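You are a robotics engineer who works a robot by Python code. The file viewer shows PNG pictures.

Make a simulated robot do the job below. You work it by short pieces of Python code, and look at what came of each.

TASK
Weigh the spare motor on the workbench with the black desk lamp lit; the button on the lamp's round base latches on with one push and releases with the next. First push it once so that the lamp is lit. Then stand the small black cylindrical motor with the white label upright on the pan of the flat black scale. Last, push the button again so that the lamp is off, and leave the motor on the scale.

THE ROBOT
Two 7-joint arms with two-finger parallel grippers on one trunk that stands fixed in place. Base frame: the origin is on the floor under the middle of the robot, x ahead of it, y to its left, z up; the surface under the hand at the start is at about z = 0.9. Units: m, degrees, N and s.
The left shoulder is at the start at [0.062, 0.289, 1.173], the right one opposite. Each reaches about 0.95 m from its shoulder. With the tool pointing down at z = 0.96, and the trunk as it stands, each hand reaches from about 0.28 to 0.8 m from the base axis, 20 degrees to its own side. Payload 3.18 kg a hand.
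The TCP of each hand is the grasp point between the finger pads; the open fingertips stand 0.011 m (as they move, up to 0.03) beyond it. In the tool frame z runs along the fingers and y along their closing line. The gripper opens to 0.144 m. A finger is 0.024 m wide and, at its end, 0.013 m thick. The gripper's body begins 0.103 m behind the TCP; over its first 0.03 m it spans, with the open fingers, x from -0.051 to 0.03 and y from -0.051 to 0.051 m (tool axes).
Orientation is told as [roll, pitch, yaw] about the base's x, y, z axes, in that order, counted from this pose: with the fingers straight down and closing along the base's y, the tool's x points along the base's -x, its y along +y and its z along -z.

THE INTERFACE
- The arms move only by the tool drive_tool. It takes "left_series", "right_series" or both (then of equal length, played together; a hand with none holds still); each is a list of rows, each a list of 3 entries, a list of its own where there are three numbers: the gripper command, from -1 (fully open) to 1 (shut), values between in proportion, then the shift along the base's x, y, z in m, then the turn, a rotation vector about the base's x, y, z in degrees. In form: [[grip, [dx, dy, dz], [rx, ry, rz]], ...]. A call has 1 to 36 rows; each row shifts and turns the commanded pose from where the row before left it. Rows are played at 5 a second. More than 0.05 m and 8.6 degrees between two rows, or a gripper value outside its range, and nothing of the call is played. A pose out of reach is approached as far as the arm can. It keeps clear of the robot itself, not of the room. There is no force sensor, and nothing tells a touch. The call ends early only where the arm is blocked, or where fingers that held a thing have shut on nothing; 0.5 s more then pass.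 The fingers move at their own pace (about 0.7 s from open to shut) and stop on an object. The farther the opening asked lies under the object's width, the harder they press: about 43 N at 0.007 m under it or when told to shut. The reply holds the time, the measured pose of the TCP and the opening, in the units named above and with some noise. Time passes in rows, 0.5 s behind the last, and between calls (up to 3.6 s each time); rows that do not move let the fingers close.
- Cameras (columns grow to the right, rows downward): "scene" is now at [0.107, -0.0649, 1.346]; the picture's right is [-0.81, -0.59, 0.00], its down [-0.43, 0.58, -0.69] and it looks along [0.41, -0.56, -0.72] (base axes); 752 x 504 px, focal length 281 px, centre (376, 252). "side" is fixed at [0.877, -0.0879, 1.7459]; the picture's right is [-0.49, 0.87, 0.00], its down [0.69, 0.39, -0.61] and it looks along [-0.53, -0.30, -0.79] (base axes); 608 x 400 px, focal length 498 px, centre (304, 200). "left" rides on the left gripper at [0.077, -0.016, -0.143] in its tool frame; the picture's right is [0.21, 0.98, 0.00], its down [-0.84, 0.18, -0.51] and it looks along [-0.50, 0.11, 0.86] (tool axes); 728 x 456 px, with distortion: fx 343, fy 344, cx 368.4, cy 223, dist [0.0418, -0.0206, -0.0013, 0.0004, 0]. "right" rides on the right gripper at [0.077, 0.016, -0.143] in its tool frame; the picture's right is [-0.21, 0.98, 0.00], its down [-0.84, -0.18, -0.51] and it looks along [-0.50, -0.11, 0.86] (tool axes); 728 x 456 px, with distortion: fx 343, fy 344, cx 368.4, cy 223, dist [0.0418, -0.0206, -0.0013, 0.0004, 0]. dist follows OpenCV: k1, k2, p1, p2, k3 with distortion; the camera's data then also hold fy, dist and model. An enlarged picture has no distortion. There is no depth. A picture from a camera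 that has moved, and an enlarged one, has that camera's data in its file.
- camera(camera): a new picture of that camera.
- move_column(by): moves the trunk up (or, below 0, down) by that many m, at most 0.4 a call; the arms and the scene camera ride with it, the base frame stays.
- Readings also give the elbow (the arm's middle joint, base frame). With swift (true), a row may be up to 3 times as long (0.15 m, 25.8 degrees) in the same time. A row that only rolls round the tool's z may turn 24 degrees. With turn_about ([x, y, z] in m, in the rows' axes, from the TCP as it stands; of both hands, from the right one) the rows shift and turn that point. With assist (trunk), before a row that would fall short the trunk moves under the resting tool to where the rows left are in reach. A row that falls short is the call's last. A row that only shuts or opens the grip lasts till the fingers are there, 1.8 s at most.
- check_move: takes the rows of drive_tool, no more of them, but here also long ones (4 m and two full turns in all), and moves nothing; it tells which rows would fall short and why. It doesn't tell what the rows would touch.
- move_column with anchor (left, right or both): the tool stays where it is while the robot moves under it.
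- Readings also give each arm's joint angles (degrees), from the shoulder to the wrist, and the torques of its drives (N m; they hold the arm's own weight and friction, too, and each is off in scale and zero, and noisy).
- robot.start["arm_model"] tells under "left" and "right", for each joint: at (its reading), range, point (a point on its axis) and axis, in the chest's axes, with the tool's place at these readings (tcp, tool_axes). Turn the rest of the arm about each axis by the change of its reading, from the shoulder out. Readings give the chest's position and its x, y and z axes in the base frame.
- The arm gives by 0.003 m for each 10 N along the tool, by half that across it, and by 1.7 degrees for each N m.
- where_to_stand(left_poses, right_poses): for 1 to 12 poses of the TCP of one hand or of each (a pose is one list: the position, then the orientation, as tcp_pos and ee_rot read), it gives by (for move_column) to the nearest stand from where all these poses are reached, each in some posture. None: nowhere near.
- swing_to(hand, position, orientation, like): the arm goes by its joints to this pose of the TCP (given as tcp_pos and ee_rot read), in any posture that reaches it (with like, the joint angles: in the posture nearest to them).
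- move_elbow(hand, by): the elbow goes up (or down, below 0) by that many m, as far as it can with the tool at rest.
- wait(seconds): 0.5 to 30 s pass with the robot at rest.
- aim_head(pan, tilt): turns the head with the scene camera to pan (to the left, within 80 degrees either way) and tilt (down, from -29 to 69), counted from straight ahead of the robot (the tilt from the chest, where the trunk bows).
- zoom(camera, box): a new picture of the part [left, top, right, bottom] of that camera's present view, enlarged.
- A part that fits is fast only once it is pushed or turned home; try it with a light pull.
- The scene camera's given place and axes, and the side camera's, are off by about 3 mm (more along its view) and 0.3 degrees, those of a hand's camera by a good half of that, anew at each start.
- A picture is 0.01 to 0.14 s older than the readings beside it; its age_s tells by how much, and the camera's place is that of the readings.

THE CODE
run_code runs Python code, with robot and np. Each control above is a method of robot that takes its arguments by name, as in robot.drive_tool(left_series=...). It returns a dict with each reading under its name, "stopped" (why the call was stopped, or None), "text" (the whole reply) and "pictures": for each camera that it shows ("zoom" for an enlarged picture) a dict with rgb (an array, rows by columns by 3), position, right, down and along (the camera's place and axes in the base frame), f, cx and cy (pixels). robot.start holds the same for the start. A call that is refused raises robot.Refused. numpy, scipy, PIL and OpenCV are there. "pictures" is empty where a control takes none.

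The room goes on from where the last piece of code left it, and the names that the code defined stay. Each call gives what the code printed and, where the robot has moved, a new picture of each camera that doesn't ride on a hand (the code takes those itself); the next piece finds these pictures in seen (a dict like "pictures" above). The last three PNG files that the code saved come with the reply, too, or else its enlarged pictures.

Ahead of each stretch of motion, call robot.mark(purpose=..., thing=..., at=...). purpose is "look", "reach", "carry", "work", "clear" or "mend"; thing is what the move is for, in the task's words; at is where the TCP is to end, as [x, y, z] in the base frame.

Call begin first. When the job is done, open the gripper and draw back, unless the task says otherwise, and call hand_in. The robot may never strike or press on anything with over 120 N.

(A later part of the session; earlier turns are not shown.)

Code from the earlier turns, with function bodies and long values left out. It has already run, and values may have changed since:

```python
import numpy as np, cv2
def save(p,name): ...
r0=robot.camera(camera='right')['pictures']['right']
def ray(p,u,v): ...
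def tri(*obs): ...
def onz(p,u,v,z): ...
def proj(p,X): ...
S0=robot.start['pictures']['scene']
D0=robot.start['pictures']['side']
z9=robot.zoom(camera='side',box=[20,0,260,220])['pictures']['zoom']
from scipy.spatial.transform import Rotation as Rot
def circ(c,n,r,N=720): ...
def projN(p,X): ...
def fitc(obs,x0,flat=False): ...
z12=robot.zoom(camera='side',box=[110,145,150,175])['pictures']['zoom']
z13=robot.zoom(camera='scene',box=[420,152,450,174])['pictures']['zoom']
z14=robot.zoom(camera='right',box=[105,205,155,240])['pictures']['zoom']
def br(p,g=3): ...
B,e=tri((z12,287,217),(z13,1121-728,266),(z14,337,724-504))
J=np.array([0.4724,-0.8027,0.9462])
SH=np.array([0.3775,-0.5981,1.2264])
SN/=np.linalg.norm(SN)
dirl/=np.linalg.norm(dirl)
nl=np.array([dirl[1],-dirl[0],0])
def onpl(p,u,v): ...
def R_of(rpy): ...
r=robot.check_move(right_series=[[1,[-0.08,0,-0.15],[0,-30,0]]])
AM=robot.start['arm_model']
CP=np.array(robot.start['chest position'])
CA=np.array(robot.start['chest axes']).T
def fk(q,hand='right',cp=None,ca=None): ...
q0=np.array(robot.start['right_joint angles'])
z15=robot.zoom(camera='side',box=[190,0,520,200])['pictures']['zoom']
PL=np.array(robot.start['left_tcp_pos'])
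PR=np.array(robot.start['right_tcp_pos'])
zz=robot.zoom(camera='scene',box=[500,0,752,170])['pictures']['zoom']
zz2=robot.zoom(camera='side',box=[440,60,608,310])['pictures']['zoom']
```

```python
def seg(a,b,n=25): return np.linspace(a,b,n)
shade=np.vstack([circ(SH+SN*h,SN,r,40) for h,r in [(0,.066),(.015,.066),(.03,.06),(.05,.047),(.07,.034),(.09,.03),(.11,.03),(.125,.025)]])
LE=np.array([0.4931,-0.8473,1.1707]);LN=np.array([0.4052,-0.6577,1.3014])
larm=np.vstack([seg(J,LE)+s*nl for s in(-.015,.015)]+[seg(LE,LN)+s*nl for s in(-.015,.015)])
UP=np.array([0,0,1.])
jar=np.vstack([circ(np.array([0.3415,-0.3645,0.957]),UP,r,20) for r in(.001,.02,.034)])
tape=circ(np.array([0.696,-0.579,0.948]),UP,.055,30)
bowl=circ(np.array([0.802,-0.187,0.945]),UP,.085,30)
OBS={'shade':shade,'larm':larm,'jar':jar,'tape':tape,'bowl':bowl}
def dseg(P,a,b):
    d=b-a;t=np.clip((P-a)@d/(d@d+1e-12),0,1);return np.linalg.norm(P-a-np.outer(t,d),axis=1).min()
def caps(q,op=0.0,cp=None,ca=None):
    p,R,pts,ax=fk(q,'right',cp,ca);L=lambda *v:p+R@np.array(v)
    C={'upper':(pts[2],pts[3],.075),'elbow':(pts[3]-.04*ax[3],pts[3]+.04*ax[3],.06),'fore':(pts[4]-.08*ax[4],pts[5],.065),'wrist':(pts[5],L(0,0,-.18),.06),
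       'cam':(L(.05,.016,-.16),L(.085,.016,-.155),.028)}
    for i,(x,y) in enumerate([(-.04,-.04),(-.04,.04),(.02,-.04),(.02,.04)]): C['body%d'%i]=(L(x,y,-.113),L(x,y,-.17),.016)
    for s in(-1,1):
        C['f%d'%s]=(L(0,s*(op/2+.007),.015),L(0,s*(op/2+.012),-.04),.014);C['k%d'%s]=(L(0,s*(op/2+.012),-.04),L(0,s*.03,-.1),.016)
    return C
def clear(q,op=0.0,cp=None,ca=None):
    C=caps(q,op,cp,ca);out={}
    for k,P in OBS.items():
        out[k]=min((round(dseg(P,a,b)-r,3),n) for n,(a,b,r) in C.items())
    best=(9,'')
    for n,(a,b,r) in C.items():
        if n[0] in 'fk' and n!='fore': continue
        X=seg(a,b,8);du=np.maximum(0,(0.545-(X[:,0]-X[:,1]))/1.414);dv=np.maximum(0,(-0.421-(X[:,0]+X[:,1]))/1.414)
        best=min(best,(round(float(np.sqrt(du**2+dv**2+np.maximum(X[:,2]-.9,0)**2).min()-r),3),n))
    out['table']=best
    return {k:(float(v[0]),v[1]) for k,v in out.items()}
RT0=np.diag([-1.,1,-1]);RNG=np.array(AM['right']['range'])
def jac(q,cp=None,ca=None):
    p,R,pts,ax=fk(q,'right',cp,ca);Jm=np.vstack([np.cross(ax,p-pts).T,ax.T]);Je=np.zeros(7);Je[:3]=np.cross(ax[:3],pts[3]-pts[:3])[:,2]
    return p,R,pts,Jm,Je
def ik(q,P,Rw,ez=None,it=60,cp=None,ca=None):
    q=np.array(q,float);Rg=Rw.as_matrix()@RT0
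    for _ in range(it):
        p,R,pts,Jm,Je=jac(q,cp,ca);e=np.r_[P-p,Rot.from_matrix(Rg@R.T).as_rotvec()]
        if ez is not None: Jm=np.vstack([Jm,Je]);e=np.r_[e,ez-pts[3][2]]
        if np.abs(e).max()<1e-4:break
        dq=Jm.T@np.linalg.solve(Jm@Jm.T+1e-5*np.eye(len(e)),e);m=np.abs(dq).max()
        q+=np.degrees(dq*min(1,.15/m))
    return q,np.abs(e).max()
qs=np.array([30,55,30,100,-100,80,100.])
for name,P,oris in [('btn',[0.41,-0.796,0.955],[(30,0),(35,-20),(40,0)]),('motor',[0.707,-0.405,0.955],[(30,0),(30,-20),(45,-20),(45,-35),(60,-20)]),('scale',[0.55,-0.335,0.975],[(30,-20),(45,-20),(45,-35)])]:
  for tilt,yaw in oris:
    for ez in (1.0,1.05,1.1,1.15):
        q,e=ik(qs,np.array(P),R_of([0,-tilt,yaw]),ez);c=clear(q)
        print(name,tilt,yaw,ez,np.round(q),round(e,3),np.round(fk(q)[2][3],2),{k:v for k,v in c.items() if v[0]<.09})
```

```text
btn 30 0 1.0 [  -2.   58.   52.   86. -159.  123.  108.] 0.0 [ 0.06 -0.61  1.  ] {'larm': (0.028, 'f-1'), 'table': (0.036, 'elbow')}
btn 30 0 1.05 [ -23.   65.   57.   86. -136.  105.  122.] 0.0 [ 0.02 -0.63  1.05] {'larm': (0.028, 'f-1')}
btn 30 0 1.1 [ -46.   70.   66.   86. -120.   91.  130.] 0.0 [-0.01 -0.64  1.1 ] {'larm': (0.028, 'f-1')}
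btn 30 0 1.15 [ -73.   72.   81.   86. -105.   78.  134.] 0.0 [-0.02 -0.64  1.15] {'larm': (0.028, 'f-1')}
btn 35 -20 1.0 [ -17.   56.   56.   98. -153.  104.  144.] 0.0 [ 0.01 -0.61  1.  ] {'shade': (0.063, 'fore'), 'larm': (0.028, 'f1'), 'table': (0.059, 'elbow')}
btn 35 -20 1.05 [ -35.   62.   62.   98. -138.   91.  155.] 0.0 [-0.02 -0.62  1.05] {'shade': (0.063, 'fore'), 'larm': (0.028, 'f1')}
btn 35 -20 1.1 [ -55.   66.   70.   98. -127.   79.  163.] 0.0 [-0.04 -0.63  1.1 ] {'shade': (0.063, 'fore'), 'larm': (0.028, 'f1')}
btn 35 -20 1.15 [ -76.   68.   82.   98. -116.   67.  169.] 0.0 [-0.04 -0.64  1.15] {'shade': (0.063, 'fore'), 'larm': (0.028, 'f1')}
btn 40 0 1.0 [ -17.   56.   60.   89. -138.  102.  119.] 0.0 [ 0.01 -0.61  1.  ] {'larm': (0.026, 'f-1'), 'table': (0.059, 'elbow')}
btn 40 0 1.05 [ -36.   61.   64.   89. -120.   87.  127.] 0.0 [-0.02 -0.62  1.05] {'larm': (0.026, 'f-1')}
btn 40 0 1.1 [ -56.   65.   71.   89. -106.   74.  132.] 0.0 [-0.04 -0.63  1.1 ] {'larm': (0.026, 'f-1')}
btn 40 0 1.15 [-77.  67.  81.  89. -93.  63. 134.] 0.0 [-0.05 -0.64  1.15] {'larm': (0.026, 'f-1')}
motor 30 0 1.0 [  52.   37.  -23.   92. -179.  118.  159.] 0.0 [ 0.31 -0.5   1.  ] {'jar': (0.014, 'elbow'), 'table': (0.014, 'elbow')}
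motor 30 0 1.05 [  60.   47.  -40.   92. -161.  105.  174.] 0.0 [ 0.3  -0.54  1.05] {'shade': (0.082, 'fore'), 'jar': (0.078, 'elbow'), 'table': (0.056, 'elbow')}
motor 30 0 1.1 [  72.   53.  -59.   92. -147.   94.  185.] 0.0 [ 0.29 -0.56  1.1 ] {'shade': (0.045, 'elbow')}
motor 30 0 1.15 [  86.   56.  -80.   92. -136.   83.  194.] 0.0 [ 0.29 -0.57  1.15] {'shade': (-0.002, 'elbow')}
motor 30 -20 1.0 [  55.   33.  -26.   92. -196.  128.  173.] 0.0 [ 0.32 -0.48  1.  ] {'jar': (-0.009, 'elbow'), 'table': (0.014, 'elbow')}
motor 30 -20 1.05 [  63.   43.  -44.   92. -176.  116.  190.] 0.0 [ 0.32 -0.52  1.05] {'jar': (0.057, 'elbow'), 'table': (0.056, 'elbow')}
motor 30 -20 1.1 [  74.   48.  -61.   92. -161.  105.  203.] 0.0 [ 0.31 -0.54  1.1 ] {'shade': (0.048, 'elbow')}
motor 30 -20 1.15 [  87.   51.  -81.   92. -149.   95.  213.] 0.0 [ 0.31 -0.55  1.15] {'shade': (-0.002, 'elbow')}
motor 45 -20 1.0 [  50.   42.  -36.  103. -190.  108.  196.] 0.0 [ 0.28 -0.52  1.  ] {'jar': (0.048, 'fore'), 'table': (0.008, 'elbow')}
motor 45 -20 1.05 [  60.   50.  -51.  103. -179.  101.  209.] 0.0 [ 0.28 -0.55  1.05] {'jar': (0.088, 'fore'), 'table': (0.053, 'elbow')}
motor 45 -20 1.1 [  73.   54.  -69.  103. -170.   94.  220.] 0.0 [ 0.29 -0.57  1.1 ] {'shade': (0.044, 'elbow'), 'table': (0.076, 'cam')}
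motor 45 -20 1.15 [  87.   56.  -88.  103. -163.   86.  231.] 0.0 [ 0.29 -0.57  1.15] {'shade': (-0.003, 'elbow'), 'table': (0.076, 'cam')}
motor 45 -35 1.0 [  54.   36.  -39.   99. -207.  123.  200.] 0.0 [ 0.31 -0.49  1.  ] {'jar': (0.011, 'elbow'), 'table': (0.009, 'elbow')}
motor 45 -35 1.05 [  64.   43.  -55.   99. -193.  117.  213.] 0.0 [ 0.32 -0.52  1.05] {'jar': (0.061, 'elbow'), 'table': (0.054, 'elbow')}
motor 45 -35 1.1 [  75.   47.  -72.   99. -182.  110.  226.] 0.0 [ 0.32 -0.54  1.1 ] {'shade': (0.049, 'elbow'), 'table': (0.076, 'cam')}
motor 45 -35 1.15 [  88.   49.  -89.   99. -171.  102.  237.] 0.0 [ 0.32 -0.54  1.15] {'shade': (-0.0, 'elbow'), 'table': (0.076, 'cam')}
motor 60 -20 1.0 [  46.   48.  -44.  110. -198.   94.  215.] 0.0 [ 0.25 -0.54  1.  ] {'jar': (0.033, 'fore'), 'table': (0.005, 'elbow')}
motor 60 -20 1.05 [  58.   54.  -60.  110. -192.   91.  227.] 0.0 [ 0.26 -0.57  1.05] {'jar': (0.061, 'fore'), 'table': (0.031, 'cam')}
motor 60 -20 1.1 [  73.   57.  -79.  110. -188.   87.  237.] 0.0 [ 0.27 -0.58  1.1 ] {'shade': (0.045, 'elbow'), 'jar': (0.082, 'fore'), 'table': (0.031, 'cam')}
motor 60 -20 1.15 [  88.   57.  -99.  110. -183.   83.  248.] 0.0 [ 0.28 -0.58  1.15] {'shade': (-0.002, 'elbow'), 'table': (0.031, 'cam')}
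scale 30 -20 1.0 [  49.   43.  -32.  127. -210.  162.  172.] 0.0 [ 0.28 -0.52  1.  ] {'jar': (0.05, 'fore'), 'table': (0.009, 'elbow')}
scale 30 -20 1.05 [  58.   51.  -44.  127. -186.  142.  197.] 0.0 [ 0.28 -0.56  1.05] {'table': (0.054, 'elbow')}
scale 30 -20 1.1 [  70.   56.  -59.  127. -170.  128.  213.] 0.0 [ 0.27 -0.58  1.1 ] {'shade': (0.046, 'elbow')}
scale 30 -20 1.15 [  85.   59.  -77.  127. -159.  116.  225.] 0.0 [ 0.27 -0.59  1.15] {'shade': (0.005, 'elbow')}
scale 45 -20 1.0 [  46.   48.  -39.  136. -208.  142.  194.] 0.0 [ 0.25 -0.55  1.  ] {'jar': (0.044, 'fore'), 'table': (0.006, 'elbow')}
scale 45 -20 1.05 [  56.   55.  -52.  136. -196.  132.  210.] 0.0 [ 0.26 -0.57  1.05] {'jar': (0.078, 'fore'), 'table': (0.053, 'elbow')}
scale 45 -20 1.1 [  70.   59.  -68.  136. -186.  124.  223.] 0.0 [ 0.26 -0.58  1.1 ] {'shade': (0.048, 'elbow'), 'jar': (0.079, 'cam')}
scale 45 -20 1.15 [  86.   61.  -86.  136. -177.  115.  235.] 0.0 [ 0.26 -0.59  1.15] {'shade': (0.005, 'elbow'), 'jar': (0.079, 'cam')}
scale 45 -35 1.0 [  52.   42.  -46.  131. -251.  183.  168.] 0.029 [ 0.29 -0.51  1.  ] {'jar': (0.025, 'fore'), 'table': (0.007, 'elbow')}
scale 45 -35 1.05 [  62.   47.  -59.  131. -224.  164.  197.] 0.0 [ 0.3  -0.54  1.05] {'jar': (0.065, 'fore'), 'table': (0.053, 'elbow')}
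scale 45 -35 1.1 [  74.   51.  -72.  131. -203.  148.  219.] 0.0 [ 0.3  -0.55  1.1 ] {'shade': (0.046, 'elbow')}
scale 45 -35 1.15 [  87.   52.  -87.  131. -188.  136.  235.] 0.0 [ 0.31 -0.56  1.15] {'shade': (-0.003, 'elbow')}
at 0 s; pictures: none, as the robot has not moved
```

```python
def sim(q,P0,R0,rows,sub=3,verbose=True,every=1,op=0.0,cp=None,ca=None):
    P=np.array(P0,float);R=R0;out=[]
    for i,(g,d,rv) in enumerate(rows):
        n=max(sub,int(np.linalg.norm(d)/0.01))
        for k in range(n):
            P=P+np.array(d)/n;R=Rot.from_rotvec(np.array(rv)/n,degrees=True)*R
            q,e=ik(q,P,R,cp=cp,ca=ca)
        out.append(q.copy())
        if verbose and (i%every==0 or i==len(rows)-1):
            c=clear(q,(1-g)/2*.144,cp,ca);print(i,np.round(P,3),np.round(q),'el',np.round(fk(q,'right',cp,ca)[2][3],2),{k:v for k,v in c.items() if v[0]<.07})
    return out
for tilt in (0,20):
    rows=[[1,list((np.array([0.707,-0.405,0.95])-PR)/12),[0,-tilt/12,0]]]*12
    print(robot.check_move(right_series=rows)['text'])
    sim(q0,PR,R_of([0,0,0]),rows)
rows=[[1,list((np.array([0.418,-0.796,0.96])-PR)/12),[0,-40/12,0]]]*12
sim(q0,PR,R_of([0,0,0]),rows);
```

```text
right hand would fall short: row 12 (row 12: joint 1, 2 at its end (1 is at the shoulder); short by 0.013 m and 0.0 degrees; another posture of the arm reaches the last pose; with assist the robot looks for a place from which the rows are in reach)
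0 [ 0.369 -0.457  1.148] [  -8.  105.   42.  118. -115.  138.  166.] el [ 0.11 -0.63  1.28] {'shade': (0.029, 'body2')}
1 [ 0.4   -0.452  1.13 ] [ -16.  108.   44.  115. -111.  130.  171.] el [ 0.13 -0.63  1.29] {'shade': (0.027, 'body2')}
2 [ 0.431 -0.448  1.112] [ -23.  111.   46.  112. -108.  122.  174.] el [ 0.15 -0.62  1.3 ] {'shade': (0.015, 'fore')}
3 [ 0.461 -0.443  1.094] [ -29.  114.   47.  108. -106.  116.  176.] el [ 0.17 -0.61  1.31] {'shade': (0.001, 'fore')}
4 [ 0.492 -0.438  1.076] [ -35.  118.   49.  104. -104.  111.  178.] el [ 0.2  -0.6   1.31] {'shade': (-0.01, 'fore')}
5 [ 0.523 -0.433  1.058] [ -41.  121.   50.   99. -102.  106.  178.] el [ 0.22 -0.59  1.31] {'shade': (-0.02, 'fore'), 'larm': (0.063, 'fore')}
6 [ 0.553 -0.429  1.04 ] [ -46.  125.   51.   94. -100.  103.  178.] el [ 0.25 -0.57  1.31] {'shade': (-0.027, 'fore'), 'larm': (0.058, 'fore')}
7 [ 0.584 -0.424  1.022] [-51. 129.  52.  88. -99. 100. 177.] el [ 0.27 -0.55  1.3 ] {'shade': (-0.033, 'fore'), 'larm': (0.057, 'fore')}
8 [ 0.615 -0.419  1.004] [-56. 133.  53.  81. -97.  97. 176.] el [ 0.3  -0.54  1.3 ] {'shade': (-0.037, 'fore'), 'larm': (0.061, 'fore')}
9 [ 0.646 -0.414  0.986] [-61. 138.  54.  73. -95.  96. 173.] el [ 0.33 -0.51  1.28] {'shade': (-0.038, 'elbow'), 'larm': (0.069, 'fore')}
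10 [ 0.676 -0.41   0.968] [-65. 143.  55.  63. -94.  95. 170.] el [ 0.35 -0.49  1.27] {'shade': (-0.027, 'fore')}
11 [ 0.707 -0.405  0.95 ] [-70. 148.  56.  52. -92.  95. 165.] el [ 0.38 -0.46  1.25] {'shade': (-0.001, 'fore')}
right hand would fall short: row 5, 6, 7, 8, 9, 10, 11, 12 (row 5: joint 1, 7 at its end (1 is at the shoulder); short by 0.025 m and 1.0 degrees; another posture of the arm reaches the last pose; with assist the robot looks for a place from which the rows are in reach)
0 [ 0.369 -0.457  1.148] [  -7.  104.   42.  119. -115.  138.  167.] el [ 0.1  -0.64  1.28] {'shade': (0.029, 'body2')}
1 [ 0.4   -0.452  1.13 ] [ -14.  106.   44.  117. -112.  128.  173.] el [ 0.12 -0.63  1.28] {'shade': (0.027, 'body2')}
2 [ 0.431 -0.448  1.112] [ -20.  108.   46.  116. -110.  120.  177.] el [ 0.13 -0.63  1.29] {'shade': (0.016, 'fore')}
3 [ 0.461 -0.443  1.094] [ -26.  110.   47.  114. -108.  112.  181.] el [ 0.15 -0.62  1.29] {'shade': (0.002, 'fore')}
4 [ 0.492 -0.438  1.076] [ -32.  112.   48.  111. -107.  105.  184.] el [ 0.17 -0.62  1.29] {'shade': (-0.012, 'fore')}
5 [ 0.523 -0.433  1.058] [ -37.  115.   50.  108. -106.   98.  186.] el [ 0.19 -0.61  1.29] {'shade': (-0.024, 'fore')}
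6 [ 0.553 -0.429  1.04 ] [ -42.  118.   51.  105. -106.   92.  189.] el [ 0.21 -0.6   1.29] {'shade': (-0.036, 'fore'), 'larm': (0.063, 'fore')}
7 [ 0.584 -0.424  1.022] [ -47.  121.   52.  101. -105.   87.  191.] el [ 0.23 -0.59  1.29] {'shade': (-0.046, 'fore'), 'larm': (0.058, 'fore')}
8 [ 0.615 -0.419  1.004] [ -52.  124.   53.   97. -104.   82.  192.] el [ 0.25 -0.58  1.29] {'shade': (-0.054, 'fore'), 'larm': (0.054, 'fore')}
9 [ 0.646 -0.414  0.986] [ -56.  127.   55.   92. -104.   77.  193.] el [ 0.28 -0.56  1.28] {'shade': (-0.059, 'fore'), 'larm': (0.053, 'fore')}
10 [ 0.676 -0.41   0.968] [ -61.  130.   56.   87. -103.   73.  194.] el [ 0.3  -0.55  1.27] {'shade': (-0.063, 'fore'), 'larm': (0.055, 'fore')}
11 [ 0.707 -0.405  0.95 ] [ -65.  133.   57.   81. -102.   69.  194.] el [ 0.32 -0.53  1.26] {'shade': (-0.061, 'fore'), 'larm': (0.063, 'fore')}
0 [ 0.345 -0.49   1.149] [   8.   96.   32.  120. -130.  153.  153.] el [ 0.08 -0.65  1.23] {'shade': (-0.005, 'body0')}
1 [ 0.352 -0.517  1.132] [  14.   88.   29.  120. -157.  173.  131.] el [ 0.09 -0.65  1.18] {'shade': (-0.009, 'body0')}
2 [ 0.358 -0.545  1.115] [  -4.   82.   48.  120. -168.  177.  121.] el [ 0.08 -0.65  1.15] {'shade': (-0.028, 'wrist'), 'larm': (0.067, 'body0')}
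3 [ 0.365 -0.573  1.097] [  -7.   77.   52.  119. -170.  173.  118.] el [ 0.07 -0.65  1.11] {'shade': (-0.049, 'wrist'), 'larm': (0.049, 'body0')}
4 [ 0.372 -0.601  1.08 ] [  -7.   72.   53.  117. -172.  168.  116.] el [ 0.06 -0.64  1.08] {'shade': (-0.055, 'wrist'), 'larm': (0.044, 'body0')}
5 [ 0.378 -0.629  1.063] [  -6.   67.   53.  115. -174.  163.  113.] el [ 0.06 -0.63  1.05] {'shade': (-0.054, 'wrist'), 'larm': (0.04, 'fore')}
6 [ 0.385 -0.657  1.046] [  -4.   62.   54.  112. -175.  158.  111.] el [ 0.06 -0.62  1.03] {'shade': (-0.037, 'wrist'), 'larm': (0.044, 'fore'), 'table': (0.063, 'elbow')}
7 [ 0.391 -0.685  1.029] [  -1.   58.   54.  109. -175.  152.  108.] el [ 0.07 -0.61  1.  ] {'shade': (-0.01, 'wrist'), 'larm': (0.059, 'fore'), 'table': (0.038, 'elbow')}
8 [ 0.398 -0.712  1.012] [   1.   54.   55.  105. -175.  147.  105.] el [ 0.07 -0.6   0.98] {'shade': (0.02, 'body1'), 'table': (0.016, 'elbow')}
9 [ 0.405 -0.74   0.994] [   4.   51.   56.  100. -175.  141.  102.] el [ 0.08 -0.59  0.97] {'shade': (0.051, 'body1'), 'larm': (0.069, 'f-1'), 'table': (-0.004, 'elbow')}
10 [ 0.411 -0.768  0.977] [   7.   49.   57.   95. -174.  135.   99.] el [ 0.09 -0.58  0.96] {'larm': (0.04, 'f-1'), 'table': (-0.017, 'elbow')}
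11 [ 0.418 -0.796  0.96 ] [  11.   47.   59.   89. -173.  130.   95.] el [ 0.11 -0.57  0.95] {'larm': (0.018, 'f-1'), 'table': (-0.022, 'elbow')}
at 0 s; pictures: scene, side
```

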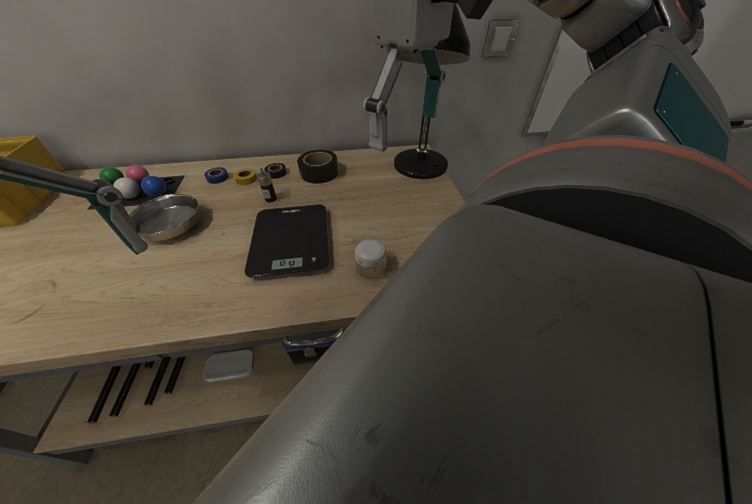

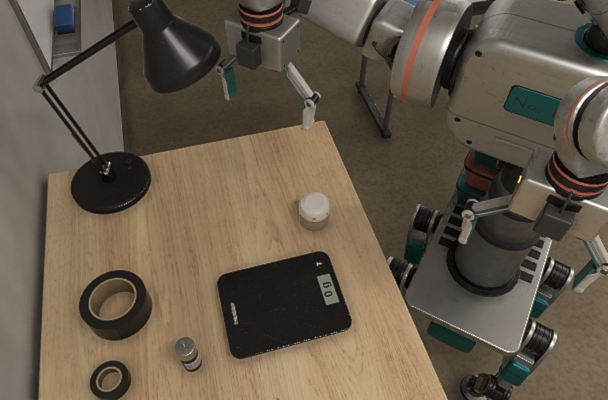

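```python
from scipy.interpolate import CubicSpline, PchipInterpolator
WL=0.2511
def tcp_of(w,tilt,yaw): return np.array(w)+R_of([0,-tilt,yaw]).apply([0,0,-WL])
def path(keys,n,grip,ease=0.25):
    K=np.array(keys,float)  # x,y,z,tilt,yaw
    W=np.array([1,1,1,.004,.004]);s=np.r_[0,np.cumsum(np.linalg.norm(np.diff(K,axis=0)*W,axis=1))]
    f=CubicSpline(s,K,bc_type='natural') if len(K)>2 else (lambda t:K[0]+np.outer(np.atleast_1d(t)/s[-1],K[1]-K[0]))
    t=(np.arange(n)+.5)/n;v=np.minimum(1,np.minimum(t,1-t)/ease) if ease>0 else np.ones(n);u=np.r_[0,np.cumsum(v)]/v.sum()*s[-1]
    X=f(u);g=np.broadcast_to(grip,(n,));rows=[]
    for i in range(n):
        rv=(R_of([0,-X[i+1,3],X[i+1,4]])*R_of([0,-X[i,3],X[i,4]]).inv()).as_rotvec(degrees=True)
        rows.append([float(g[i]),[float(a) for a in X[i+1,:3]-X[i,:3]],[float(a) for a in rv]])
    return rows
def wk(w,tilt,yaw): return list(tcp_of(w,tilt,yaw))+[tilt,yaw]
K1=[list(PR)+[0,0],wk([.295,-.455,1.30],16,4),wk([.215,-.55,1.195],32,12),wk([.19,-.68,1.18],35,15),[.385,-.795,.98,35,15]]
print(np.round(K1,3))
rows1=path(K1,20,1)
print(robot.check_move(right_series=rows1)['text'])
Q1=sim(q0,PR,R_of([0,0,0]),rows1)
K2=[[.385,-.795,.98,35,15],wk([.19,-.68,1.16],42,17),wk([.215,-.55,1.16],45,20),wk([.33,-.45,1.19],43,22),[.60,-.40,1.01,40,20],[.707,-.405,.945,40,20]]
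print(np.round(K2,3))
rows2=path(K2,22,1)
Q2=sim(Q1[-1],K2[0][:3],R_of([0,-35,15]),rows2)
```

```text
[[ 0.338 -0.462  1.166  0.     0.   ]
 [ 0.364 -0.45   1.059 16.     4.   ]
 [ 0.345 -0.522  0.982 32.    12.   ]
 [ 0.329 -0.643  0.974 35.    15.   ]
 [ 0.385 -0.795  0.98  35.    15.   ]]
every row is in reach
0 [ 0.339 -0.461  1.163] [   1.  102.   38.  120. -119.  147.  161.] el [ 0.09 -0.64  1.27] {'shade': (0.026, 'body0')}
1 [ 0.343 -0.458  1.154] [  -0.  101.   39.  122. -119.  145.  163.] el [ 0.09 -0.64  1.26] {'shade': (0.026, 'body0')}
2 [ 0.348 -0.454  1.138] [  -2.   99.   40.  124. -119.  142.  167.] el [ 0.09 -0.64  1.25] {'shade': (0.026, 'body0')}
3 [ 0.354 -0.45   1.117] [  -3.   95.   40.  128. -121.  138.  170.] el [ 0.09 -0.65  1.22] {'shade': (0.03, 'body0')}
4 [ 0.36  -0.447  1.09 ] [  -3.   90.   40.  133. -125.  134.  172.] el [ 0.09 -0.65  1.19] {'shade': (0.033, 'body0')}
5 [ 0.364 -0.45   1.061] [  -5.   81.   41.  137. -133.  136.  169.] el [ 0.08 -0.65  1.13] {'shade': (0.032, 'fore')}
6 [ 0.363 -0.46   1.033] [ -11.   71.   47.  141. -142.  137.  161.] el [ 0.06 -0.64  1.07] {'shade': (0.037, 'fore')}
7 [ 0.358 -0.479  1.009] [ -18.   60.   54.  142. -147.  135.  151.] el [ 0.02 -0.62  1.02] {'shade': (0.037, 'fore')}
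8 [ 0.35  -0.504  0.99 ] [ -22.   51.   60.  141. -147.  130.  141.] el [-0.01 -0.59  0.98] {'shade': (0.044, 'fore'), 'table': (0.054, 'elbow')}
9 [ 0.342 -0.534  0.978] [ -25.   45.   64.  137. -145.  127.  131.] el [-0.04 -0.57  0.96] {'shade': (0.054, 'fore'), 'table': (0.047, 'elbow')}
10 [ 0.334 -0.569  0.973] [ -27.   43.   68.  132. -142.  125.  124.] el [-0.05 -0.56  0.96] {'shade': (0.064, 'fore'), 'table': (0.051, 'elbow')}
11 [ 0.329 -0.605  0.973] [ -28.   44.   70.  126. -140.  124.  117.] el [-0.06 -0.56  0.96] {'table': (0.058, 'elbow')}
12 [ 0.329 -0.642  0.974] [ -29.   46.   72.  119. -139.  123.  112.] el [-0.05 -0.57  0.97] {'table': (0.067, 'elbow')}
13 [ 0.335 -0.678  0.976] [ -29.   49.   72.  111. -138.  122.  108.] el [-0.05 -0.58  0.99] {}
14 [ 0.345 -0.712  0.977] [ -28.   53.   71.  103. -137.  121.  105.] el [-0.03 -0.6   1.  ] {}
15 [ 0.358 -0.742  0.978] [ -26.   57.   69.   96. -136.  119.  102.] el [-0.02 -0.61  1.02] {}
16 [ 0.37  -0.765  0.979] [ -25.   60.   67.   89. -135.  117.  100.] el [-0.   -0.62  1.03] {}
17 [ 0.378 -0.782  0.98 ] [ -23.   62.   65.   85. -134.  116.   99.] el [ 0.01 -0.62  1.04] {'larm': (0.062, 'f-1')}
18 [ 0.383 -0.792  0.98 ] [ -22.   64.   64.   82. -134.  115.   98.] el [ 0.01 -0.63  1.04] {'larm': (0.055, 'f-1')}
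19 [ 0.385 -0.795  0.98 ] [ -22.   64.   63.   81. -133.  114.   98.] el [ 0.02 -0.63  1.05] {'larm': (0.053, 'f-1')}
[[ 0.385 -0.795  0.98  35.    15.   ]
 [ 0.351 -0.631  0.973 42.    17.   ]
 [ 0.382 -0.489  0.982 45.    20.   ]
 [ 0.489 -0.386  1.006 43.    22.   ]
 [ 0.6   -0.4    1.01  40.    20.   ]
 [ 0.707 -0.405  0.945 40.    20.   ]]
0 [ 0.384 -0.791  0.98 ] [ -22.   63.   64.   82. -134.  115.   98.] el [ 0.01 -0.63  1.04] {'larm': (0.054, 'f-1')}
1 [ 0.381 -0.78   0.979] [ -23.   62.   65.   85. -134.  115.   99.] el [ 0.01 -0.62  1.04] {'larm': (0.061, 'f-1')}
2 [ 0.375 -0.761  0.978] [ -23.   59.   66.   90. -135.  116.  101.] el [-0.   -0.61  1.02] {}
3 [ 0.368 -0.735  0.976] [ -24.   55.   68.   96. -135.  117.  103.] el [-0.01 -0.6   1.  ] {}
4 [ 0.36  -0.702  0.975] [ -24.   50.   69.  104. -135.  118.  106.] el [-0.03 -0.59  0.98] {'table': (0.064, 'elbow')}
5 [ 0.353 -0.661  0.974] [ -24.   46.   70.  113. -136.  118.  109.] el [-0.04 -0.57  0.96] {'table': (0.05, 'elbow')}
6 [ 0.351 -0.619  0.974] [ -23.   42.   69.  121. -136.  119.  113.] el [-0.04 -0.55  0.94] {'table': (0.037, 'elbow')}
7 [ 0.354 -0.578  0.975] [ -22.   39.   67.  127. -137.  119.  117.] el [-0.04 -0.54  0.93] {'table': (0.026, 'elbow')}
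8 [ 0.363 -0.536  0.978] [ -20.   37.   64.  134. -138.  118.  122.] el [-0.03 -0.53  0.92] {'table': (0.015, 'elbow')}
9 [ 0.379 -0.495  0.982] [ -17.   38.   58.  139. -141.  118.  128.] el [-0.02 -0.53  0.91] {'shade': (0.069, 'fore'), 'table': (-0.0, 'elbow')}
10 [ 0.401 -0.455  0.987] [ -12.   40.   50.  142. -144.  117.  135.] el [ 0.01 -0.54  0.91] {'shade': (0.063, 'fore'), 'jar': (0.059, 'f1'), 'table': (-0.016, 'elbow')}
11 [ 0.429 -0.42   0.994] [  -5.   44.   39.  143. -148.  117.  143.] el [ 0.05 -0.55  0.92] {'shade': (0.057, 'fore'), 'jar': (0.059, 'f1'), 'table': (-0.032, 'elbow')}
12 [ 0.463 -0.395  1.001] [   4.   48.   26.  141. -151.  116.  150.] el [ 0.09 -0.57  0.94] {'shade': (0.051, 'fore'), 'table': (-0.044, 'elbow')}
13 [ 0.501 -0.384  1.009] [  15.   51.   14.  135. -153.  115.  153.] el [ 0.14 -0.57  0.96] {'shade': (0.042, 'fore'), 'table': (-0.028, 'elbow')}
14 [ 0.544 -0.388  1.014] [  25.   51.    5.  128. -155.  115.  154.] el [ 0.17 -0.57  0.98] {'shade': (0.032, 'fore'), 'table': (-0.012, 'elbow')}
15 [ 0.586 -0.397  1.013] [  33.   50.   -3.  119. -156.  114.  152.] el [ 0.2  -0.57  0.99] {'shade': (0.029, 'fore'), 'table': (-0.002, 'elbow')}
16 [ 0.626 -0.404  1.001] [  38.   48.   -7.  111. -158.  111.  150.] el [ 0.23 -0.55  0.99] {'shade': (0.04, 'fore'), 'table': (-0.001, 'elbow')}
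17 [ 0.656 -0.406  0.984] [  40.   45.  -10.  105. -159.  108.  148.] el [ 0.24 -0.54  0.98] {'shade': (0.06, 'fore'), 'table': (-0.005, 'elbow')}
18 [ 0.679 -0.406  0.968] [  41.   42.  -11.  100. -160.  105.  146.] el [ 0.25 -0.53  0.98] {'jar': (0.062, 'elbow'), 'table': (-0.009, 'elbow')}
19 [ 0.694 -0.405  0.955] [  42.   40.  -12.   97. -160.  103.  145.] el [ 0.26 -0.52  0.97] {'jar': (0.05, 'elbow'), 'table': (-0.012, 'elbow')}
20 [ 0.704 -0.405  0.948] [  42.   39.  -12.   95. -160.  101.  144.] el [ 0.27 -0.51  0.97] {'jar': (0.042, 'elbow'), 'table': (-0.014, 'elbow')}
21 [ 0.707 -0.405  0.945] [  43.   39.  -12.   94. -161.  101.  144.] el [ 0.27 -0.51  0.97] {'jar': (0.04, 'elbow'), 'table': (-0.014, 'elbow')}
at 0 s; pictures: scene, side
```

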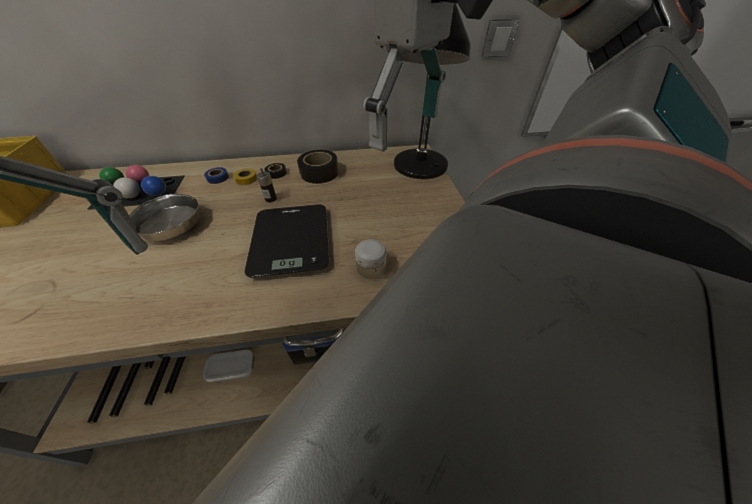

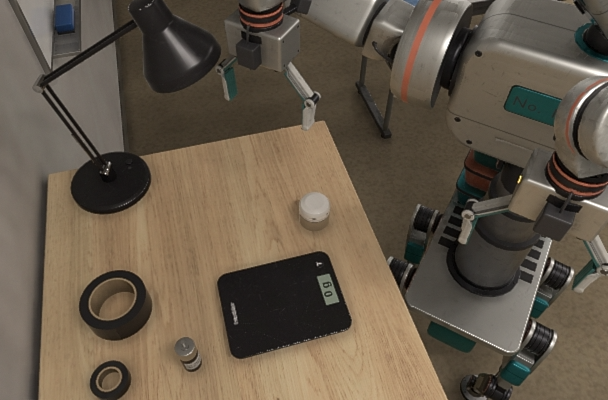

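```python
import time
mR=AM['right'];PT=np.array(mR['point']);AX=np.array(mR['axis']);AX/=np.linalg.norm(AX,axis=1)[:,None];AT=np.array(mR['at'])
KX=[np.array([[0,-a[2],a[1]],[a[2],0,-a[0]],[-a[1],a[0],0]]) for a in AX]
def bfk(q):
    N=len(q);R=np.tile(CA,(N,1,1));t=np.tile(CP,(N,1));pts=np.zeros((N,7,3));ax=pts.copy();th=np.radians(q-AT)
    for i in range(7):
        pts[:,i]=R@PT[i]+t;ax[:,i]=R@AX[i]
        Ri=np.eye(3)+np.sin(th[:,i])[:,None,None]*KX[i]+(1-np.cos(th[:,i]))[:,None,None]*(KX[i]@KX[i])
        R=R@Ri;t=pts[:,i]-R@PT[i]
    return R@np.array(mR['tcp'])+t,R@np.array(mR['tool_axes']).T,pts,ax
def bstep(q,P,Rg,w=np.ones(7),it=2):
    for _ in range(it):
        p,R,pts,ax=bfk(q);Jm=np.concatenate([np.cross(ax,p[:,None]-pts),ax],2).transpose(0,2,1)
        E=Rg@R.transpose(0,2,1);e=np.c_[P-p,.5*(E[:,2,1]-E[:,1,2]),.5*(E[:,0,2]-E[:,2,0]),.5*(E[:,1,0]-E[:,0,1])]
        Jt=Jm.transpose(0,2,1)/w[None,:,None]
        q=q+np.degrees(np.clip((Jt@np.linalg.solve(Jm@Jt+1e-5*np.eye(6),e[...,None]))[...,0],-.3,.3))
    return q
SHP=shade[::2]
def bd(Pn,a,b):
    d=b-a;V=Pn[None]-a[:,None];t=np.clip((V*d[:,None]).sum(2)/(d*d).sum(1)[:,None],0,1);return np.sqrt(((V-t[...,None]*d[:,None])**2).sum(2).min(1))
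def btab(a,b):
    X=a[:,None]+np.linspace(0,1,6)[None,:,None]*(b-a)[:,None];du=np.maximum(0,(0.545-(X[...,0]-X[...,1]))/1.414);dv=np.maximum(0,(-0.421-(X[...,0]+X[...,1]))/1.414)
    return np.sqrt(du**2+dv**2+np.maximum(X[...,2]-.9,0)**2).min(1)
ALL=np.vstack([shade[:120:2],shade[120::8],larm[::8],jar[40::2],tape[::3]])
def bclear(q):
    p,R,pts,ax=bfk(q);L=lambda *v:p+R@np.array(v)
    C=[(pts[:,2],pts[:,3],.07),(pts[:,4]-.08*ax[:,4],pts[:,5],.058),(pts[:,5],L(-.01,0,-.14),.06),(L(.05,.016,-.16),L(.085,.016,-.155),.028),(L(0,0,.012),L(0,0,-.1),.02)]
    return np.stack([np.minimum(bd(ALL,a,b),btab(a,b))-r for a,b,r in C],1)
def bpath(K,n):
    f=CubicSpline(np.linspace(0,1,K.shape[1]),K,axis=1,bc_type='natural');return f(np.linspace(0,1,n+1))
def R6(X): return Rot.from_euler('xyz',np.c_[X[...,5].ravel(),-X[...,3].ravel(),X[...,4].ravel()],degrees=True)
def bsim(q,X,w=np.ones(7),verbose=False,want=.065):
    cost=np.zeros(len(q))
    for i in range(1,X.shape[1]):
        q=bstep(q,X[:,i,:3],R6(X[:,i]).as_matrix()@RT0,w)
        m=np.minimum(q-RNG[:,0],RNG[:,1]-q);cost+=(np.maximum(0,8-m)**2).sum(1)*.01
        if i%2==0:
            c=bclear(q);cost+=((np.maximum(0,np.array([want,want,want,.05,.045])-c)*100)**2).sum(1)*.3
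            if verbose: print(np.round(X[0,i],3),np.round(q[0]),np.round(bfk(q)[2][0,3],2),np.round(c[0],3))
    D=np.diff(X,axis=1)*[1,1,1,.005,.005,.005];n=D.shape[1]
    cost+=(D**2).sum((1,2))*n*15+(np.diff(D,axis=1)**2).sum((1,2))*n**3*.15
    return q,cost
np.set_printoptions(linewidth=200)
ST=np.r_[PR,0,0,0]
def unpack(x):
    N=len(x);ob=np.c_[x[:,36:38],np.zeros(N)];om=np.c_[x[:,38:40],np.zeros(N)]
    hb=np.c_[np.tile([.395,-.795,.975],(N,1)),ob];hm=np.c_[np.tile([.707,-.405,.945],(N,1)),om]
    A=np.concatenate([np.tile(ST,(N,1,1)),x[:,:18].reshape(N,3,6),hb[:,None]],1)
    Bk=np.concatenate([hb[:,None],x[:,18:36].reshape(N,3,6),hm[:,None]],1)
    hs=np.c_[np.tile([.555,-.34,.965],(N,1)),om];mid=(hm+hs)/2+[0,0,.04,0,0,0]
    return A,Bk,np.stack([hm,mid,hs],1)
def total(x,verbose=False,w=np.ones(7)):
    A,Bk,Ck=unpack(x);q=np.tile(q0,(len(x),1))
    q,c1=bsim(q,bpath(A,24),w,verbose);q,c2=bsim(q,bpath(Bk,24),w,verbose);q,c3=bsim(q,bpath(Ck,6),w,verbose)
    return c1+c2+c3+np.maximum(0,x[:,36]-35)**2*.05+np.maximum(0,x[:,38]-48)**2*.05
x=np.r_[np.c_[np.array(K1)[1:4],np.zeros(3)].ravel(),[.35,-.62,.975,42,17,0],[.42,-.44,.99,45,20,0],[.56,-.39,1.0,42,20,0],35,15,40,20]
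sig=np.r_[np.tile([.01,.01,.008,3,4,4],6),2,4,3,4]*1.0
rng=np.random.default_rng(0);t0=time.time();Cv=np.eye(40)
for g in range(200):
    Z=rng.standard_normal((160,40))@np.linalg.cholesky(Cv).T;c=total(x+Z*sig);el=Z[np.argsort(c)[:30]]
    x=x+el.mean(0)*sig;Cv=.8*Cv+.2*el.T@el/30
    if time.time()-t0>45:break
print(g,total(x[None],True));xopt=x.copy()
```

```text
[ 0.339 -0.431  1.16   5.207  8.01   2.184] [  -2.  100.   45.  125. -112.  139.  164.] [ 0.09 -0.64  1.26] [0.154 0.079 0.056 0.122 0.087]
[ 0.336 -0.407  1.151 10.541 15.165  4.305] [  -3.   96.   48.  129. -108.  133.  165.] [ 0.09 -0.65  1.23] [0.157 0.079 0.069 0.129 0.106]
[ 0.323 -0.4    1.136 16.128 20.613  6.299] [  -1.   87.   49.  134. -110.  134.  161.] [ 0.08 -0.65  1.18] [0.171 0.077 0.07  0.129 0.113]
[ 0.298 -0.413  1.115 21.937 23.885  8.116] [  -2.   73.   58.  138. -121.  147.  145.] [ 0.07 -0.64  1.09] [0.146 0.083 0.063 0.13  0.115]
[ 0.27  -0.446  1.092 27.303 26.055  9.758] [ -15.   61.   75.  138. -129.  156.  125.] [ 0.02 -0.62  1.03] [0.105 0.095 0.061 0.14  0.118]
[ 0.248 -0.492  1.076 31.405 28.583 11.241] [ -28.   54.   85.  132. -129.  156.  106.] [-0.04 -0.6   1.01] [0.102 0.103 0.064 0.151 0.121]
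[ 0.241 -0.549  1.07  33.675 32.488 12.47 ] [ -38.   53.   89.  120. -128.  154.   90.] [-0.07 -0.6   1.03] [0.124 0.113 0.062 0.156 0.116]
[ 0.249 -0.608  1.068 34.568 37.028 12.914] [ -47.   58.   90.  106. -126.  152.   76.] [-0.07 -0.61  1.07] [0.151 0.127 0.064 0.161 0.112]
[ 0.271 -0.664  1.06  34.789 41.022 11.932] [ -53.   64.   89.   92. -126.  149.   64.] [-0.05 -0.63  1.1 ] [0.169 0.143 0.075 0.171 0.12 ]
[ 0.306 -0.713  1.04  34.929 43.579  9.103] [ -52.   70.   84.   79. -125.  143.   58.] [-0.01 -0.64  1.12] [0.174 0.158 0.095 0.188 0.11 ]
[ 0.348 -0.756  1.01  35.094 44.983  4.896] [ -46.   76.   72.   67. -119.  131.   58.] [ 0.02 -0.65  1.13] [0.178 0.149 0.109 0.193 0.08 ]
[ 0.395 -0.795  0.975 35.271 45.811  0.   ] [ -40.   84.   54.   53. -102.  114.   58.] [ 0.06 -0.65  1.15] [0.19  0.132 0.069 0.16  0.045]
[ 0.389 -0.75   0.978 37.814 42.989 -6.35 ] [ -36.   68.   65.   79. -113.  110.   77.] [ 0.   -0.64  1.08] [0.147 0.145 0.098 0.159 0.049]
[  0.387  -0.704   0.98   40.006  40.394 -12.303] [ -33.   57.   68.   98. -119.  104.   92.] [-0.03 -0.61  1.03] [0.115 0.107 0.087 0.134 0.051]
[  0.39   -0.658   0.98   41.495  38.252 -17.461] [ -31.   49.   67.  113. -125.   99.  105.] [-0.05 -0.58  0.99] [0.092 0.079 0.068 0.109 0.051]
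[  0.403  -0.611   0.976  42.037  36.704 -21.45 ] [ -29.   45.   62.  125. -132.   95.  118.] [-0.05 -0.57  0.97] [0.075 0.065 0.061 0.094 0.047]
[  0.425  -0.564   0.972  41.816  35.537 -23.975] [ -27.   45.   55.  133. -141.   93.  130.] [-0.04 -0.57  0.96] [0.064 0.064 0.062 0.088 0.043]
[  0.456  -0.519   0.971  41.123  34.453 -24.768] [ -22.   50.   43.  137. -151.   93.  143.] [-0.01 -0.58  0.97] [0.06  0.067 0.065 0.088 0.043]
[  0.493  -0.479   0.976  40.166  33.177 -23.66 ] [ -11.   59.   28.  137. -156.   94.  156.] [ 0.04 -0.61  1.  ] [0.072 0.066 0.064 0.095 0.047]
[  0.535  -0.444   0.982  38.829  31.526 -20.891] [   9.   67.    5.  132. -155.   94.  166.] [ 0.11 -0.63  1.04] [0.086 0.064 0.063 0.078 0.053]
[  0.579  -0.42    0.984  36.91   29.345 -16.806] [  32.   64.  -16.  124. -156.   99.  164.] [ 0.17 -0.61  1.04] [0.072 0.06  0.07  0.089 0.055]
[  0.622  -0.408   0.977  34.287  26.541 -11.745] [  44.   57.  -25.  114. -157.  104.  159.] [ 0.22 -0.59  1.03] [0.064 0.064 0.088 0.115 0.047]
[ 0.665 -0.404  0.963 31.144 23.278 -6.035] [  51.   51.  -30.  101. -156.  105.  154.] [ 0.26 -0.56  1.03] [0.063 0.074 0.114 0.121 0.032]
[ 0.707 -0.405  0.945 27.74  19.786  0.   ] [  58.   45.  -33.   85. -154.  106.  148.] [ 0.3  -0.53  1.04] [0.068 0.078 0.106 0.115 0.014]
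[ 0.656 -0.383  0.986 27.74  19.786  0.   ] [  58.   50.  -32.   99. -154.  113.  153.] [ 0.28 -0.55  1.05] [0.08  0.059 0.119 0.155 0.055]
[ 0.606 -0.362  0.992 27.74  19.786  0.   ] [  54.   53.  -30.  111. -153.  117.  159.] [ 0.26 -0.57  1.05] [0.078 0.055 0.107 0.133 0.062]
[ 0.555 -0.34   0.965 27.74  19.786  0.   ] [  45.   56.  -27.  122. -154.  115.  167.] [ 0.22 -0.58  1.03] [0.061 0.08  0.114 0.084 0.034]
147 [22.2074]
at 0 s; pictures: none, as the robot has not moved
```

```python
def cma(fun,x,sig,T=45,N=160,mu=30):
    t0=time.time();Cv=np.eye(len(x))
    while time.time()-t0<T:
        Z=rng.standard_normal((N,len(x)))@np.linalg.cholesky(Cv+1e-12*np.eye(len(x))).T;c=fun(x+Z*sig);el=Z[np.argsort(c)[:mu]]
        x=x+el.mean(0)*sig;Cv=.85*Cv+.15*el.T@el/mu
    return x
x=cma(lambda x:total(x)+np.maximum(0,x[:,37]-29)**2*.3+np.maximum(0,x[:,36]-33)**2*.3,xopt,sig*.7)
print(total(x[None],True));xopt2=x.copy()
def rows_of(K,n,grip,ease=.2):
    K=np.array(K,float);f=CubicSpline(np.linspace(0,1,len(K)),K,bc_type='natural');uu=np.linspace(0,1,400)
    s=np.r_[0,np.cumsum(np.linalg.norm(np.diff(f(uu),axis=0)*[1,1,1,.004,.004,.004],axis=1))]
    t=(np.arange(n)+.5)/n;v=np.minimum(1,np.minimum(t,1-t)/ease) if ease>0 else np.ones(n)
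    X=f(np.interp(np.r_[0,np.cumsum(v)]/v.sum()*s[-1],s,uu));g=np.broadcast_to(grip,(n,));Rs=R6(X)
    return [[float(g[i]),[float(a) for a in X[i+1,:3]-X[i,:3]],[float(a) for a in (Rs[i+1]*Rs[i].inv()).as_rotvec(degrees=True)]] for i in range(n)]
A=unpack(x[None])[0][0].copy();A[-1]=[.395,-.80,.975,33,30,0]
rows1=rows_of(A,22,1)
print(robot.check_move(right_series=rows1)['text'])
Q1=sim(q0,PR,R_of([0,0,0]),rows1)
```

```text
[ 0.326 -0.432  1.155  8.338  5.341  4.556] [   3.   94.   44.  128. -116.  143.  165.] [ 0.08 -0.65  1.22] [0.162 0.08  0.053 0.126 0.088]
[ 0.312 -0.412  1.142 16.129 10.25   8.643] [   6.   84.   47.  134. -116.  143.  164.] [ 0.08 -0.65  1.16] [0.175 0.083 0.066 0.138 0.109]
[ 0.294 -0.413  1.125 22.823 14.296 11.79 ] [   3.   72.   57.  139. -123.  152.  152.] [ 0.08 -0.64  1.08] [0.137 0.09  0.066 0.142 0.116]
[ 0.273 -0.442  1.102 27.927 17.248 13.7  ] [ -11.   61.   73.  139. -129.  158.  133.] [ 0.03 -0.62  1.03] [0.098 0.101 0.062 0.145 0.117]
[ 0.254 -0.491  1.078 31.162 19.684 14.77 ] [ -25.   53.   84.  133. -131.  157.  114.] [-0.03 -0.6   1.  ] [0.094 0.104 0.062 0.153 0.119]
[ 0.246 -0.549  1.061 32.303 22.381 15.565] [ -35.   51.   88.  122. -130.  154.   99.] [-0.06 -0.59  1.01] [0.114 0.114 0.064 0.159 0.12 ]
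[ 0.254 -0.607  1.054 31.4   25.81  16.401] [ -43.   56.   88.  109. -130.  151.   87.] [-0.07 -0.61  1.05] [0.139 0.119 0.064 0.159 0.117]
[ 0.275 -0.661  1.052 29.616 29.204 16.587] [ -50.   64.   87.   95. -130.  150.   77.] [-0.04 -0.63  1.09] [0.164 0.127 0.067 0.159 0.116]
[ 0.303 -0.706  1.045 28.387 31.49  15.178] [ -53.   71.   85.   82. -130.  146.   70.] [-0.01 -0.64  1.12] [0.176 0.14  0.08  0.168 0.115]
[ 0.333 -0.742  1.029 28.8   31.894 11.529] [ -48.   75.   79.   74. -127.  138.   70.] [ 0.01 -0.65  1.13] [0.178 0.141 0.1   0.181 0.098]
[ 0.364 -0.77   1.004 30.542 30.842  6.187] [ -41.   75.   70.   70. -122.  125.   76.] [ 0.02 -0.65  1.12] [0.173 0.138 0.098 0.188 0.074]
[ 0.395 -0.795  0.975 32.948 29.062  0.   ] [ -34.   74.   61.   69. -116.  110.   84.] [ 0.03 -0.65  1.11] [0.163 0.133 0.077 0.171 0.043]
[ 0.389 -0.745  0.975 36.503 28.619 -6.212] [ -33.   62.   66.   91. -122.  106.   97.] [-0.02 -0.62  1.05] [0.126 0.116 0.101 0.148 0.046]
[  0.388  -0.695   0.975  39.536  28.361 -11.966] [ -31.   53.   67.  107. -127.  102.  109.] [-0.04 -0.59  1.  ] [0.1   0.086 0.074 0.12  0.046]
[  0.393  -0.646   0.974  41.524  28.471 -16.802] [ -30.   46.   65.  120. -133.   98.  119.] [-0.05 -0.57  0.97] [0.08  0.07  0.063 0.098 0.045]
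[  0.41   -0.597   0.972  42.118  29.052 -20.329] [ -28.   44.   59.  130. -140.   96.  129.] [-0.05 -0.56  0.96] [0.068 0.065 0.062 0.09  0.043]
[  0.435  -0.551   0.97   41.668  29.875 -22.418] [ -25.   47.   50.  136. -148.   95.  139.] [-0.03 -0.57  0.96] [0.06  0.065 0.063 0.088 0.042]
[  0.468  -0.507   0.971  40.696  30.628 -23.009] [ -18.   54.   38.  138. -154.   95.  150.] [ 0.01 -0.59  0.98] [0.063 0.067 0.065 0.091 0.043]
[  0.505  -0.469   0.977  39.596  31.002 -22.073] [  -6.   63.   21.  136. -157.   95.  160.] [ 0.06 -0.62  1.01] [0.077 0.065 0.063 0.085 0.048]
[  0.545  -0.437   0.982  38.249  30.699 -19.719] [  16.   68.   -2.  131. -155.   95.  166.] [ 0.12 -0.62  1.04] [0.086 0.063 0.064 0.079 0.054]
[  0.586  -0.416   0.983  36.41   29.424 -16.086] [  35.   62.  -18.  123. -156.  100.  163.] [ 0.18 -0.61  1.04] [0.069 0.061 0.072 0.093 0.054]
[  0.627  -0.405   0.976  33.914  27.    -11.356] [  45.   56.  -26.  112. -157.  104.  158.] [ 0.22 -0.58  1.03] [0.063 0.065 0.09  0.12  0.046]
[ 0.667 -0.403  0.962 30.924 23.73  -5.867] [  52.   50.  -30.  100. -156.  106.  153.] [ 0.26 -0.56  1.03] [0.063 0.074 0.116 0.121 0.032]
[ 0.707 -0.405  0.945 27.689 20.038  0.   ] [  58.   45.  -33.   85. -154.  106.  147.] [ 0.3  -0.53  1.04] [0.068 0.078 0.106 0.115 0.014]
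[ 0.656 -0.383  0.986 27.689 20.038  0.   ] [  58.   49.  -32.   98. -154.  113.  153.] [ 0.28 -0.55  1.05] [0.08  0.059 0.119 0.155 0.055]
[ 0.606 -0.362  0.992 27.689 20.038  0.   ] [  54.   53.  -30.  110. -153.  117.  159.] [ 0.26 -0.57  1.05] [0.077 0.055 0.107 0.134 0.062]
[ 0.555 -0.34   0.965 27.689 20.038  0.   ] [  45.   56.  -27.  122. -154.  115.  166.] [ 0.22 -0.58  1.03] [0.06  0.079 0.113 0.084 0.034]
[21.645]
every row is in reach
0 [ 0.337 -0.459  1.165] [   1.  102.   39.  120. -119.  148.  161.] el [ 0.09 -0.64  1.27] {'shade': (0.028, 'body0')}
1 [ 0.335 -0.452  1.163] [   2.  100.   40.  122. -118.  147.  162.] el [ 0.09 -0.64  1.26] {'shade': (0.033, 'body0')}
2 [ 0.33  -0.441  1.159] [   2.   97.   42.  125. -117.  145.  164.] el [ 0.09 -0.65  1.24] {'shade': (0.042, 'body0')}
3 [ 0.323 -0.426  1.153] [   4.   92.   44.  130. -115.  143.  166.] el [ 0.08 -0.65  1.21] {'shade': (0.052, 'body0')}
4 [ 0.311 -0.412  1.142] [   6.   83.   47.  135. -116.  144.  164.] el [ 0.08 -0.65  1.16] {'shade': (0.062, 'body0')}
5 [ 0.296 -0.412  1.127] [   4.   73.   55.  138. -122.  151.  154.] el [ 0.08 -0.64  1.09] {'shade': (0.064, 'body0')}
6 [ 0.279 -0.431  1.109] [  -6.   64.   68.  139. -128.  156.  139.] el [ 0.05 -0.63  1.04] {'shade': (0.057, 'body0')}
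7 [ 0.265 -0.458  1.093] [ -17.   58.   78.  137. -129.  157.  126.] el [ 0.01 -0.61  1.01] {'shade': (0.055, 'body0')}
8 [ 0.254 -0.489  1.078] [ -25.   54.   84.  133. -130.  156.  115.] el [-0.03 -0.6   1.  ] {'shade': (0.057, 'body0')}
9 [ 0.248 -0.523  1.067] [ -32.   51.   87.  127. -130.  154.  106.] el [-0.05 -0.59  1.01] {'shade': (0.063, 'body0')}
10 [ 0.246 -0.559  1.059] [ -37.   52.   88.  120. -130.  152.   98.] el [-0.07 -0.59  1.02] {'shade': (0.069, 'body0')}
11 [ 0.251 -0.595  1.055] [ -42.   55.   88.  112. -129.  151.   90.] el [-0.07 -0.6   1.04] {}
12 [ 0.262 -0.629  1.053] [ -46.   59.   88.  103. -129.  150.   83.] el [-0.06 -0.62  1.07] {}
13 [ 0.276 -0.662  1.051] [ -50.   64.   87.   94. -129.  149.   77.] el [-0.04 -0.63  1.1 ] {}
14 [ 0.295 -0.694  1.048] [ -53.   69.   86.   85. -130.  147.   72.] el [-0.02 -0.64  1.12] {}
15 [ 0.315 -0.722  1.04 ] [ -52.   73.   83.   78. -129.  144.   69.] el [ 0.   -0.65  1.13] {}
16 [ 0.337 -0.747  1.026] [ -48.   75.   78.   73. -126.  136.   70.] el [ 0.02 -0.65  1.13] {}
17 [ 0.358 -0.768  1.009] [ -44.   76.   72.   70. -122.  127.   74.] el [ 0.02 -0.65  1.13] {}
18 [ 0.374 -0.782  0.995] [ -40.   76.   67.   68. -118.  119.   77.] el [ 0.03 -0.65  1.12] {'larm': (0.069, 'f-1')}
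19 [ 0.386 -0.792  0.984] [ -38.   76.   64.   67. -116.  114.   80.] el [ 0.03 -0.65  1.12] {'larm': (0.053, 'f-1')}
20 [ 0.393 -0.798  0.977] [ -36.   76.   62.   67. -115.  110.   81.] el [ 0.03 -0.65  1.11] {'larm': (0.044, 'f-1')}
21 [ 0.395 -0.8    0.975] [ -36.   75.   61.   67. -114.  109.   82.] el [ 0.03 -0.65  1.11] {'larm': (0.041, 'f-1')}
at 0 s; pictures: scene, side
```

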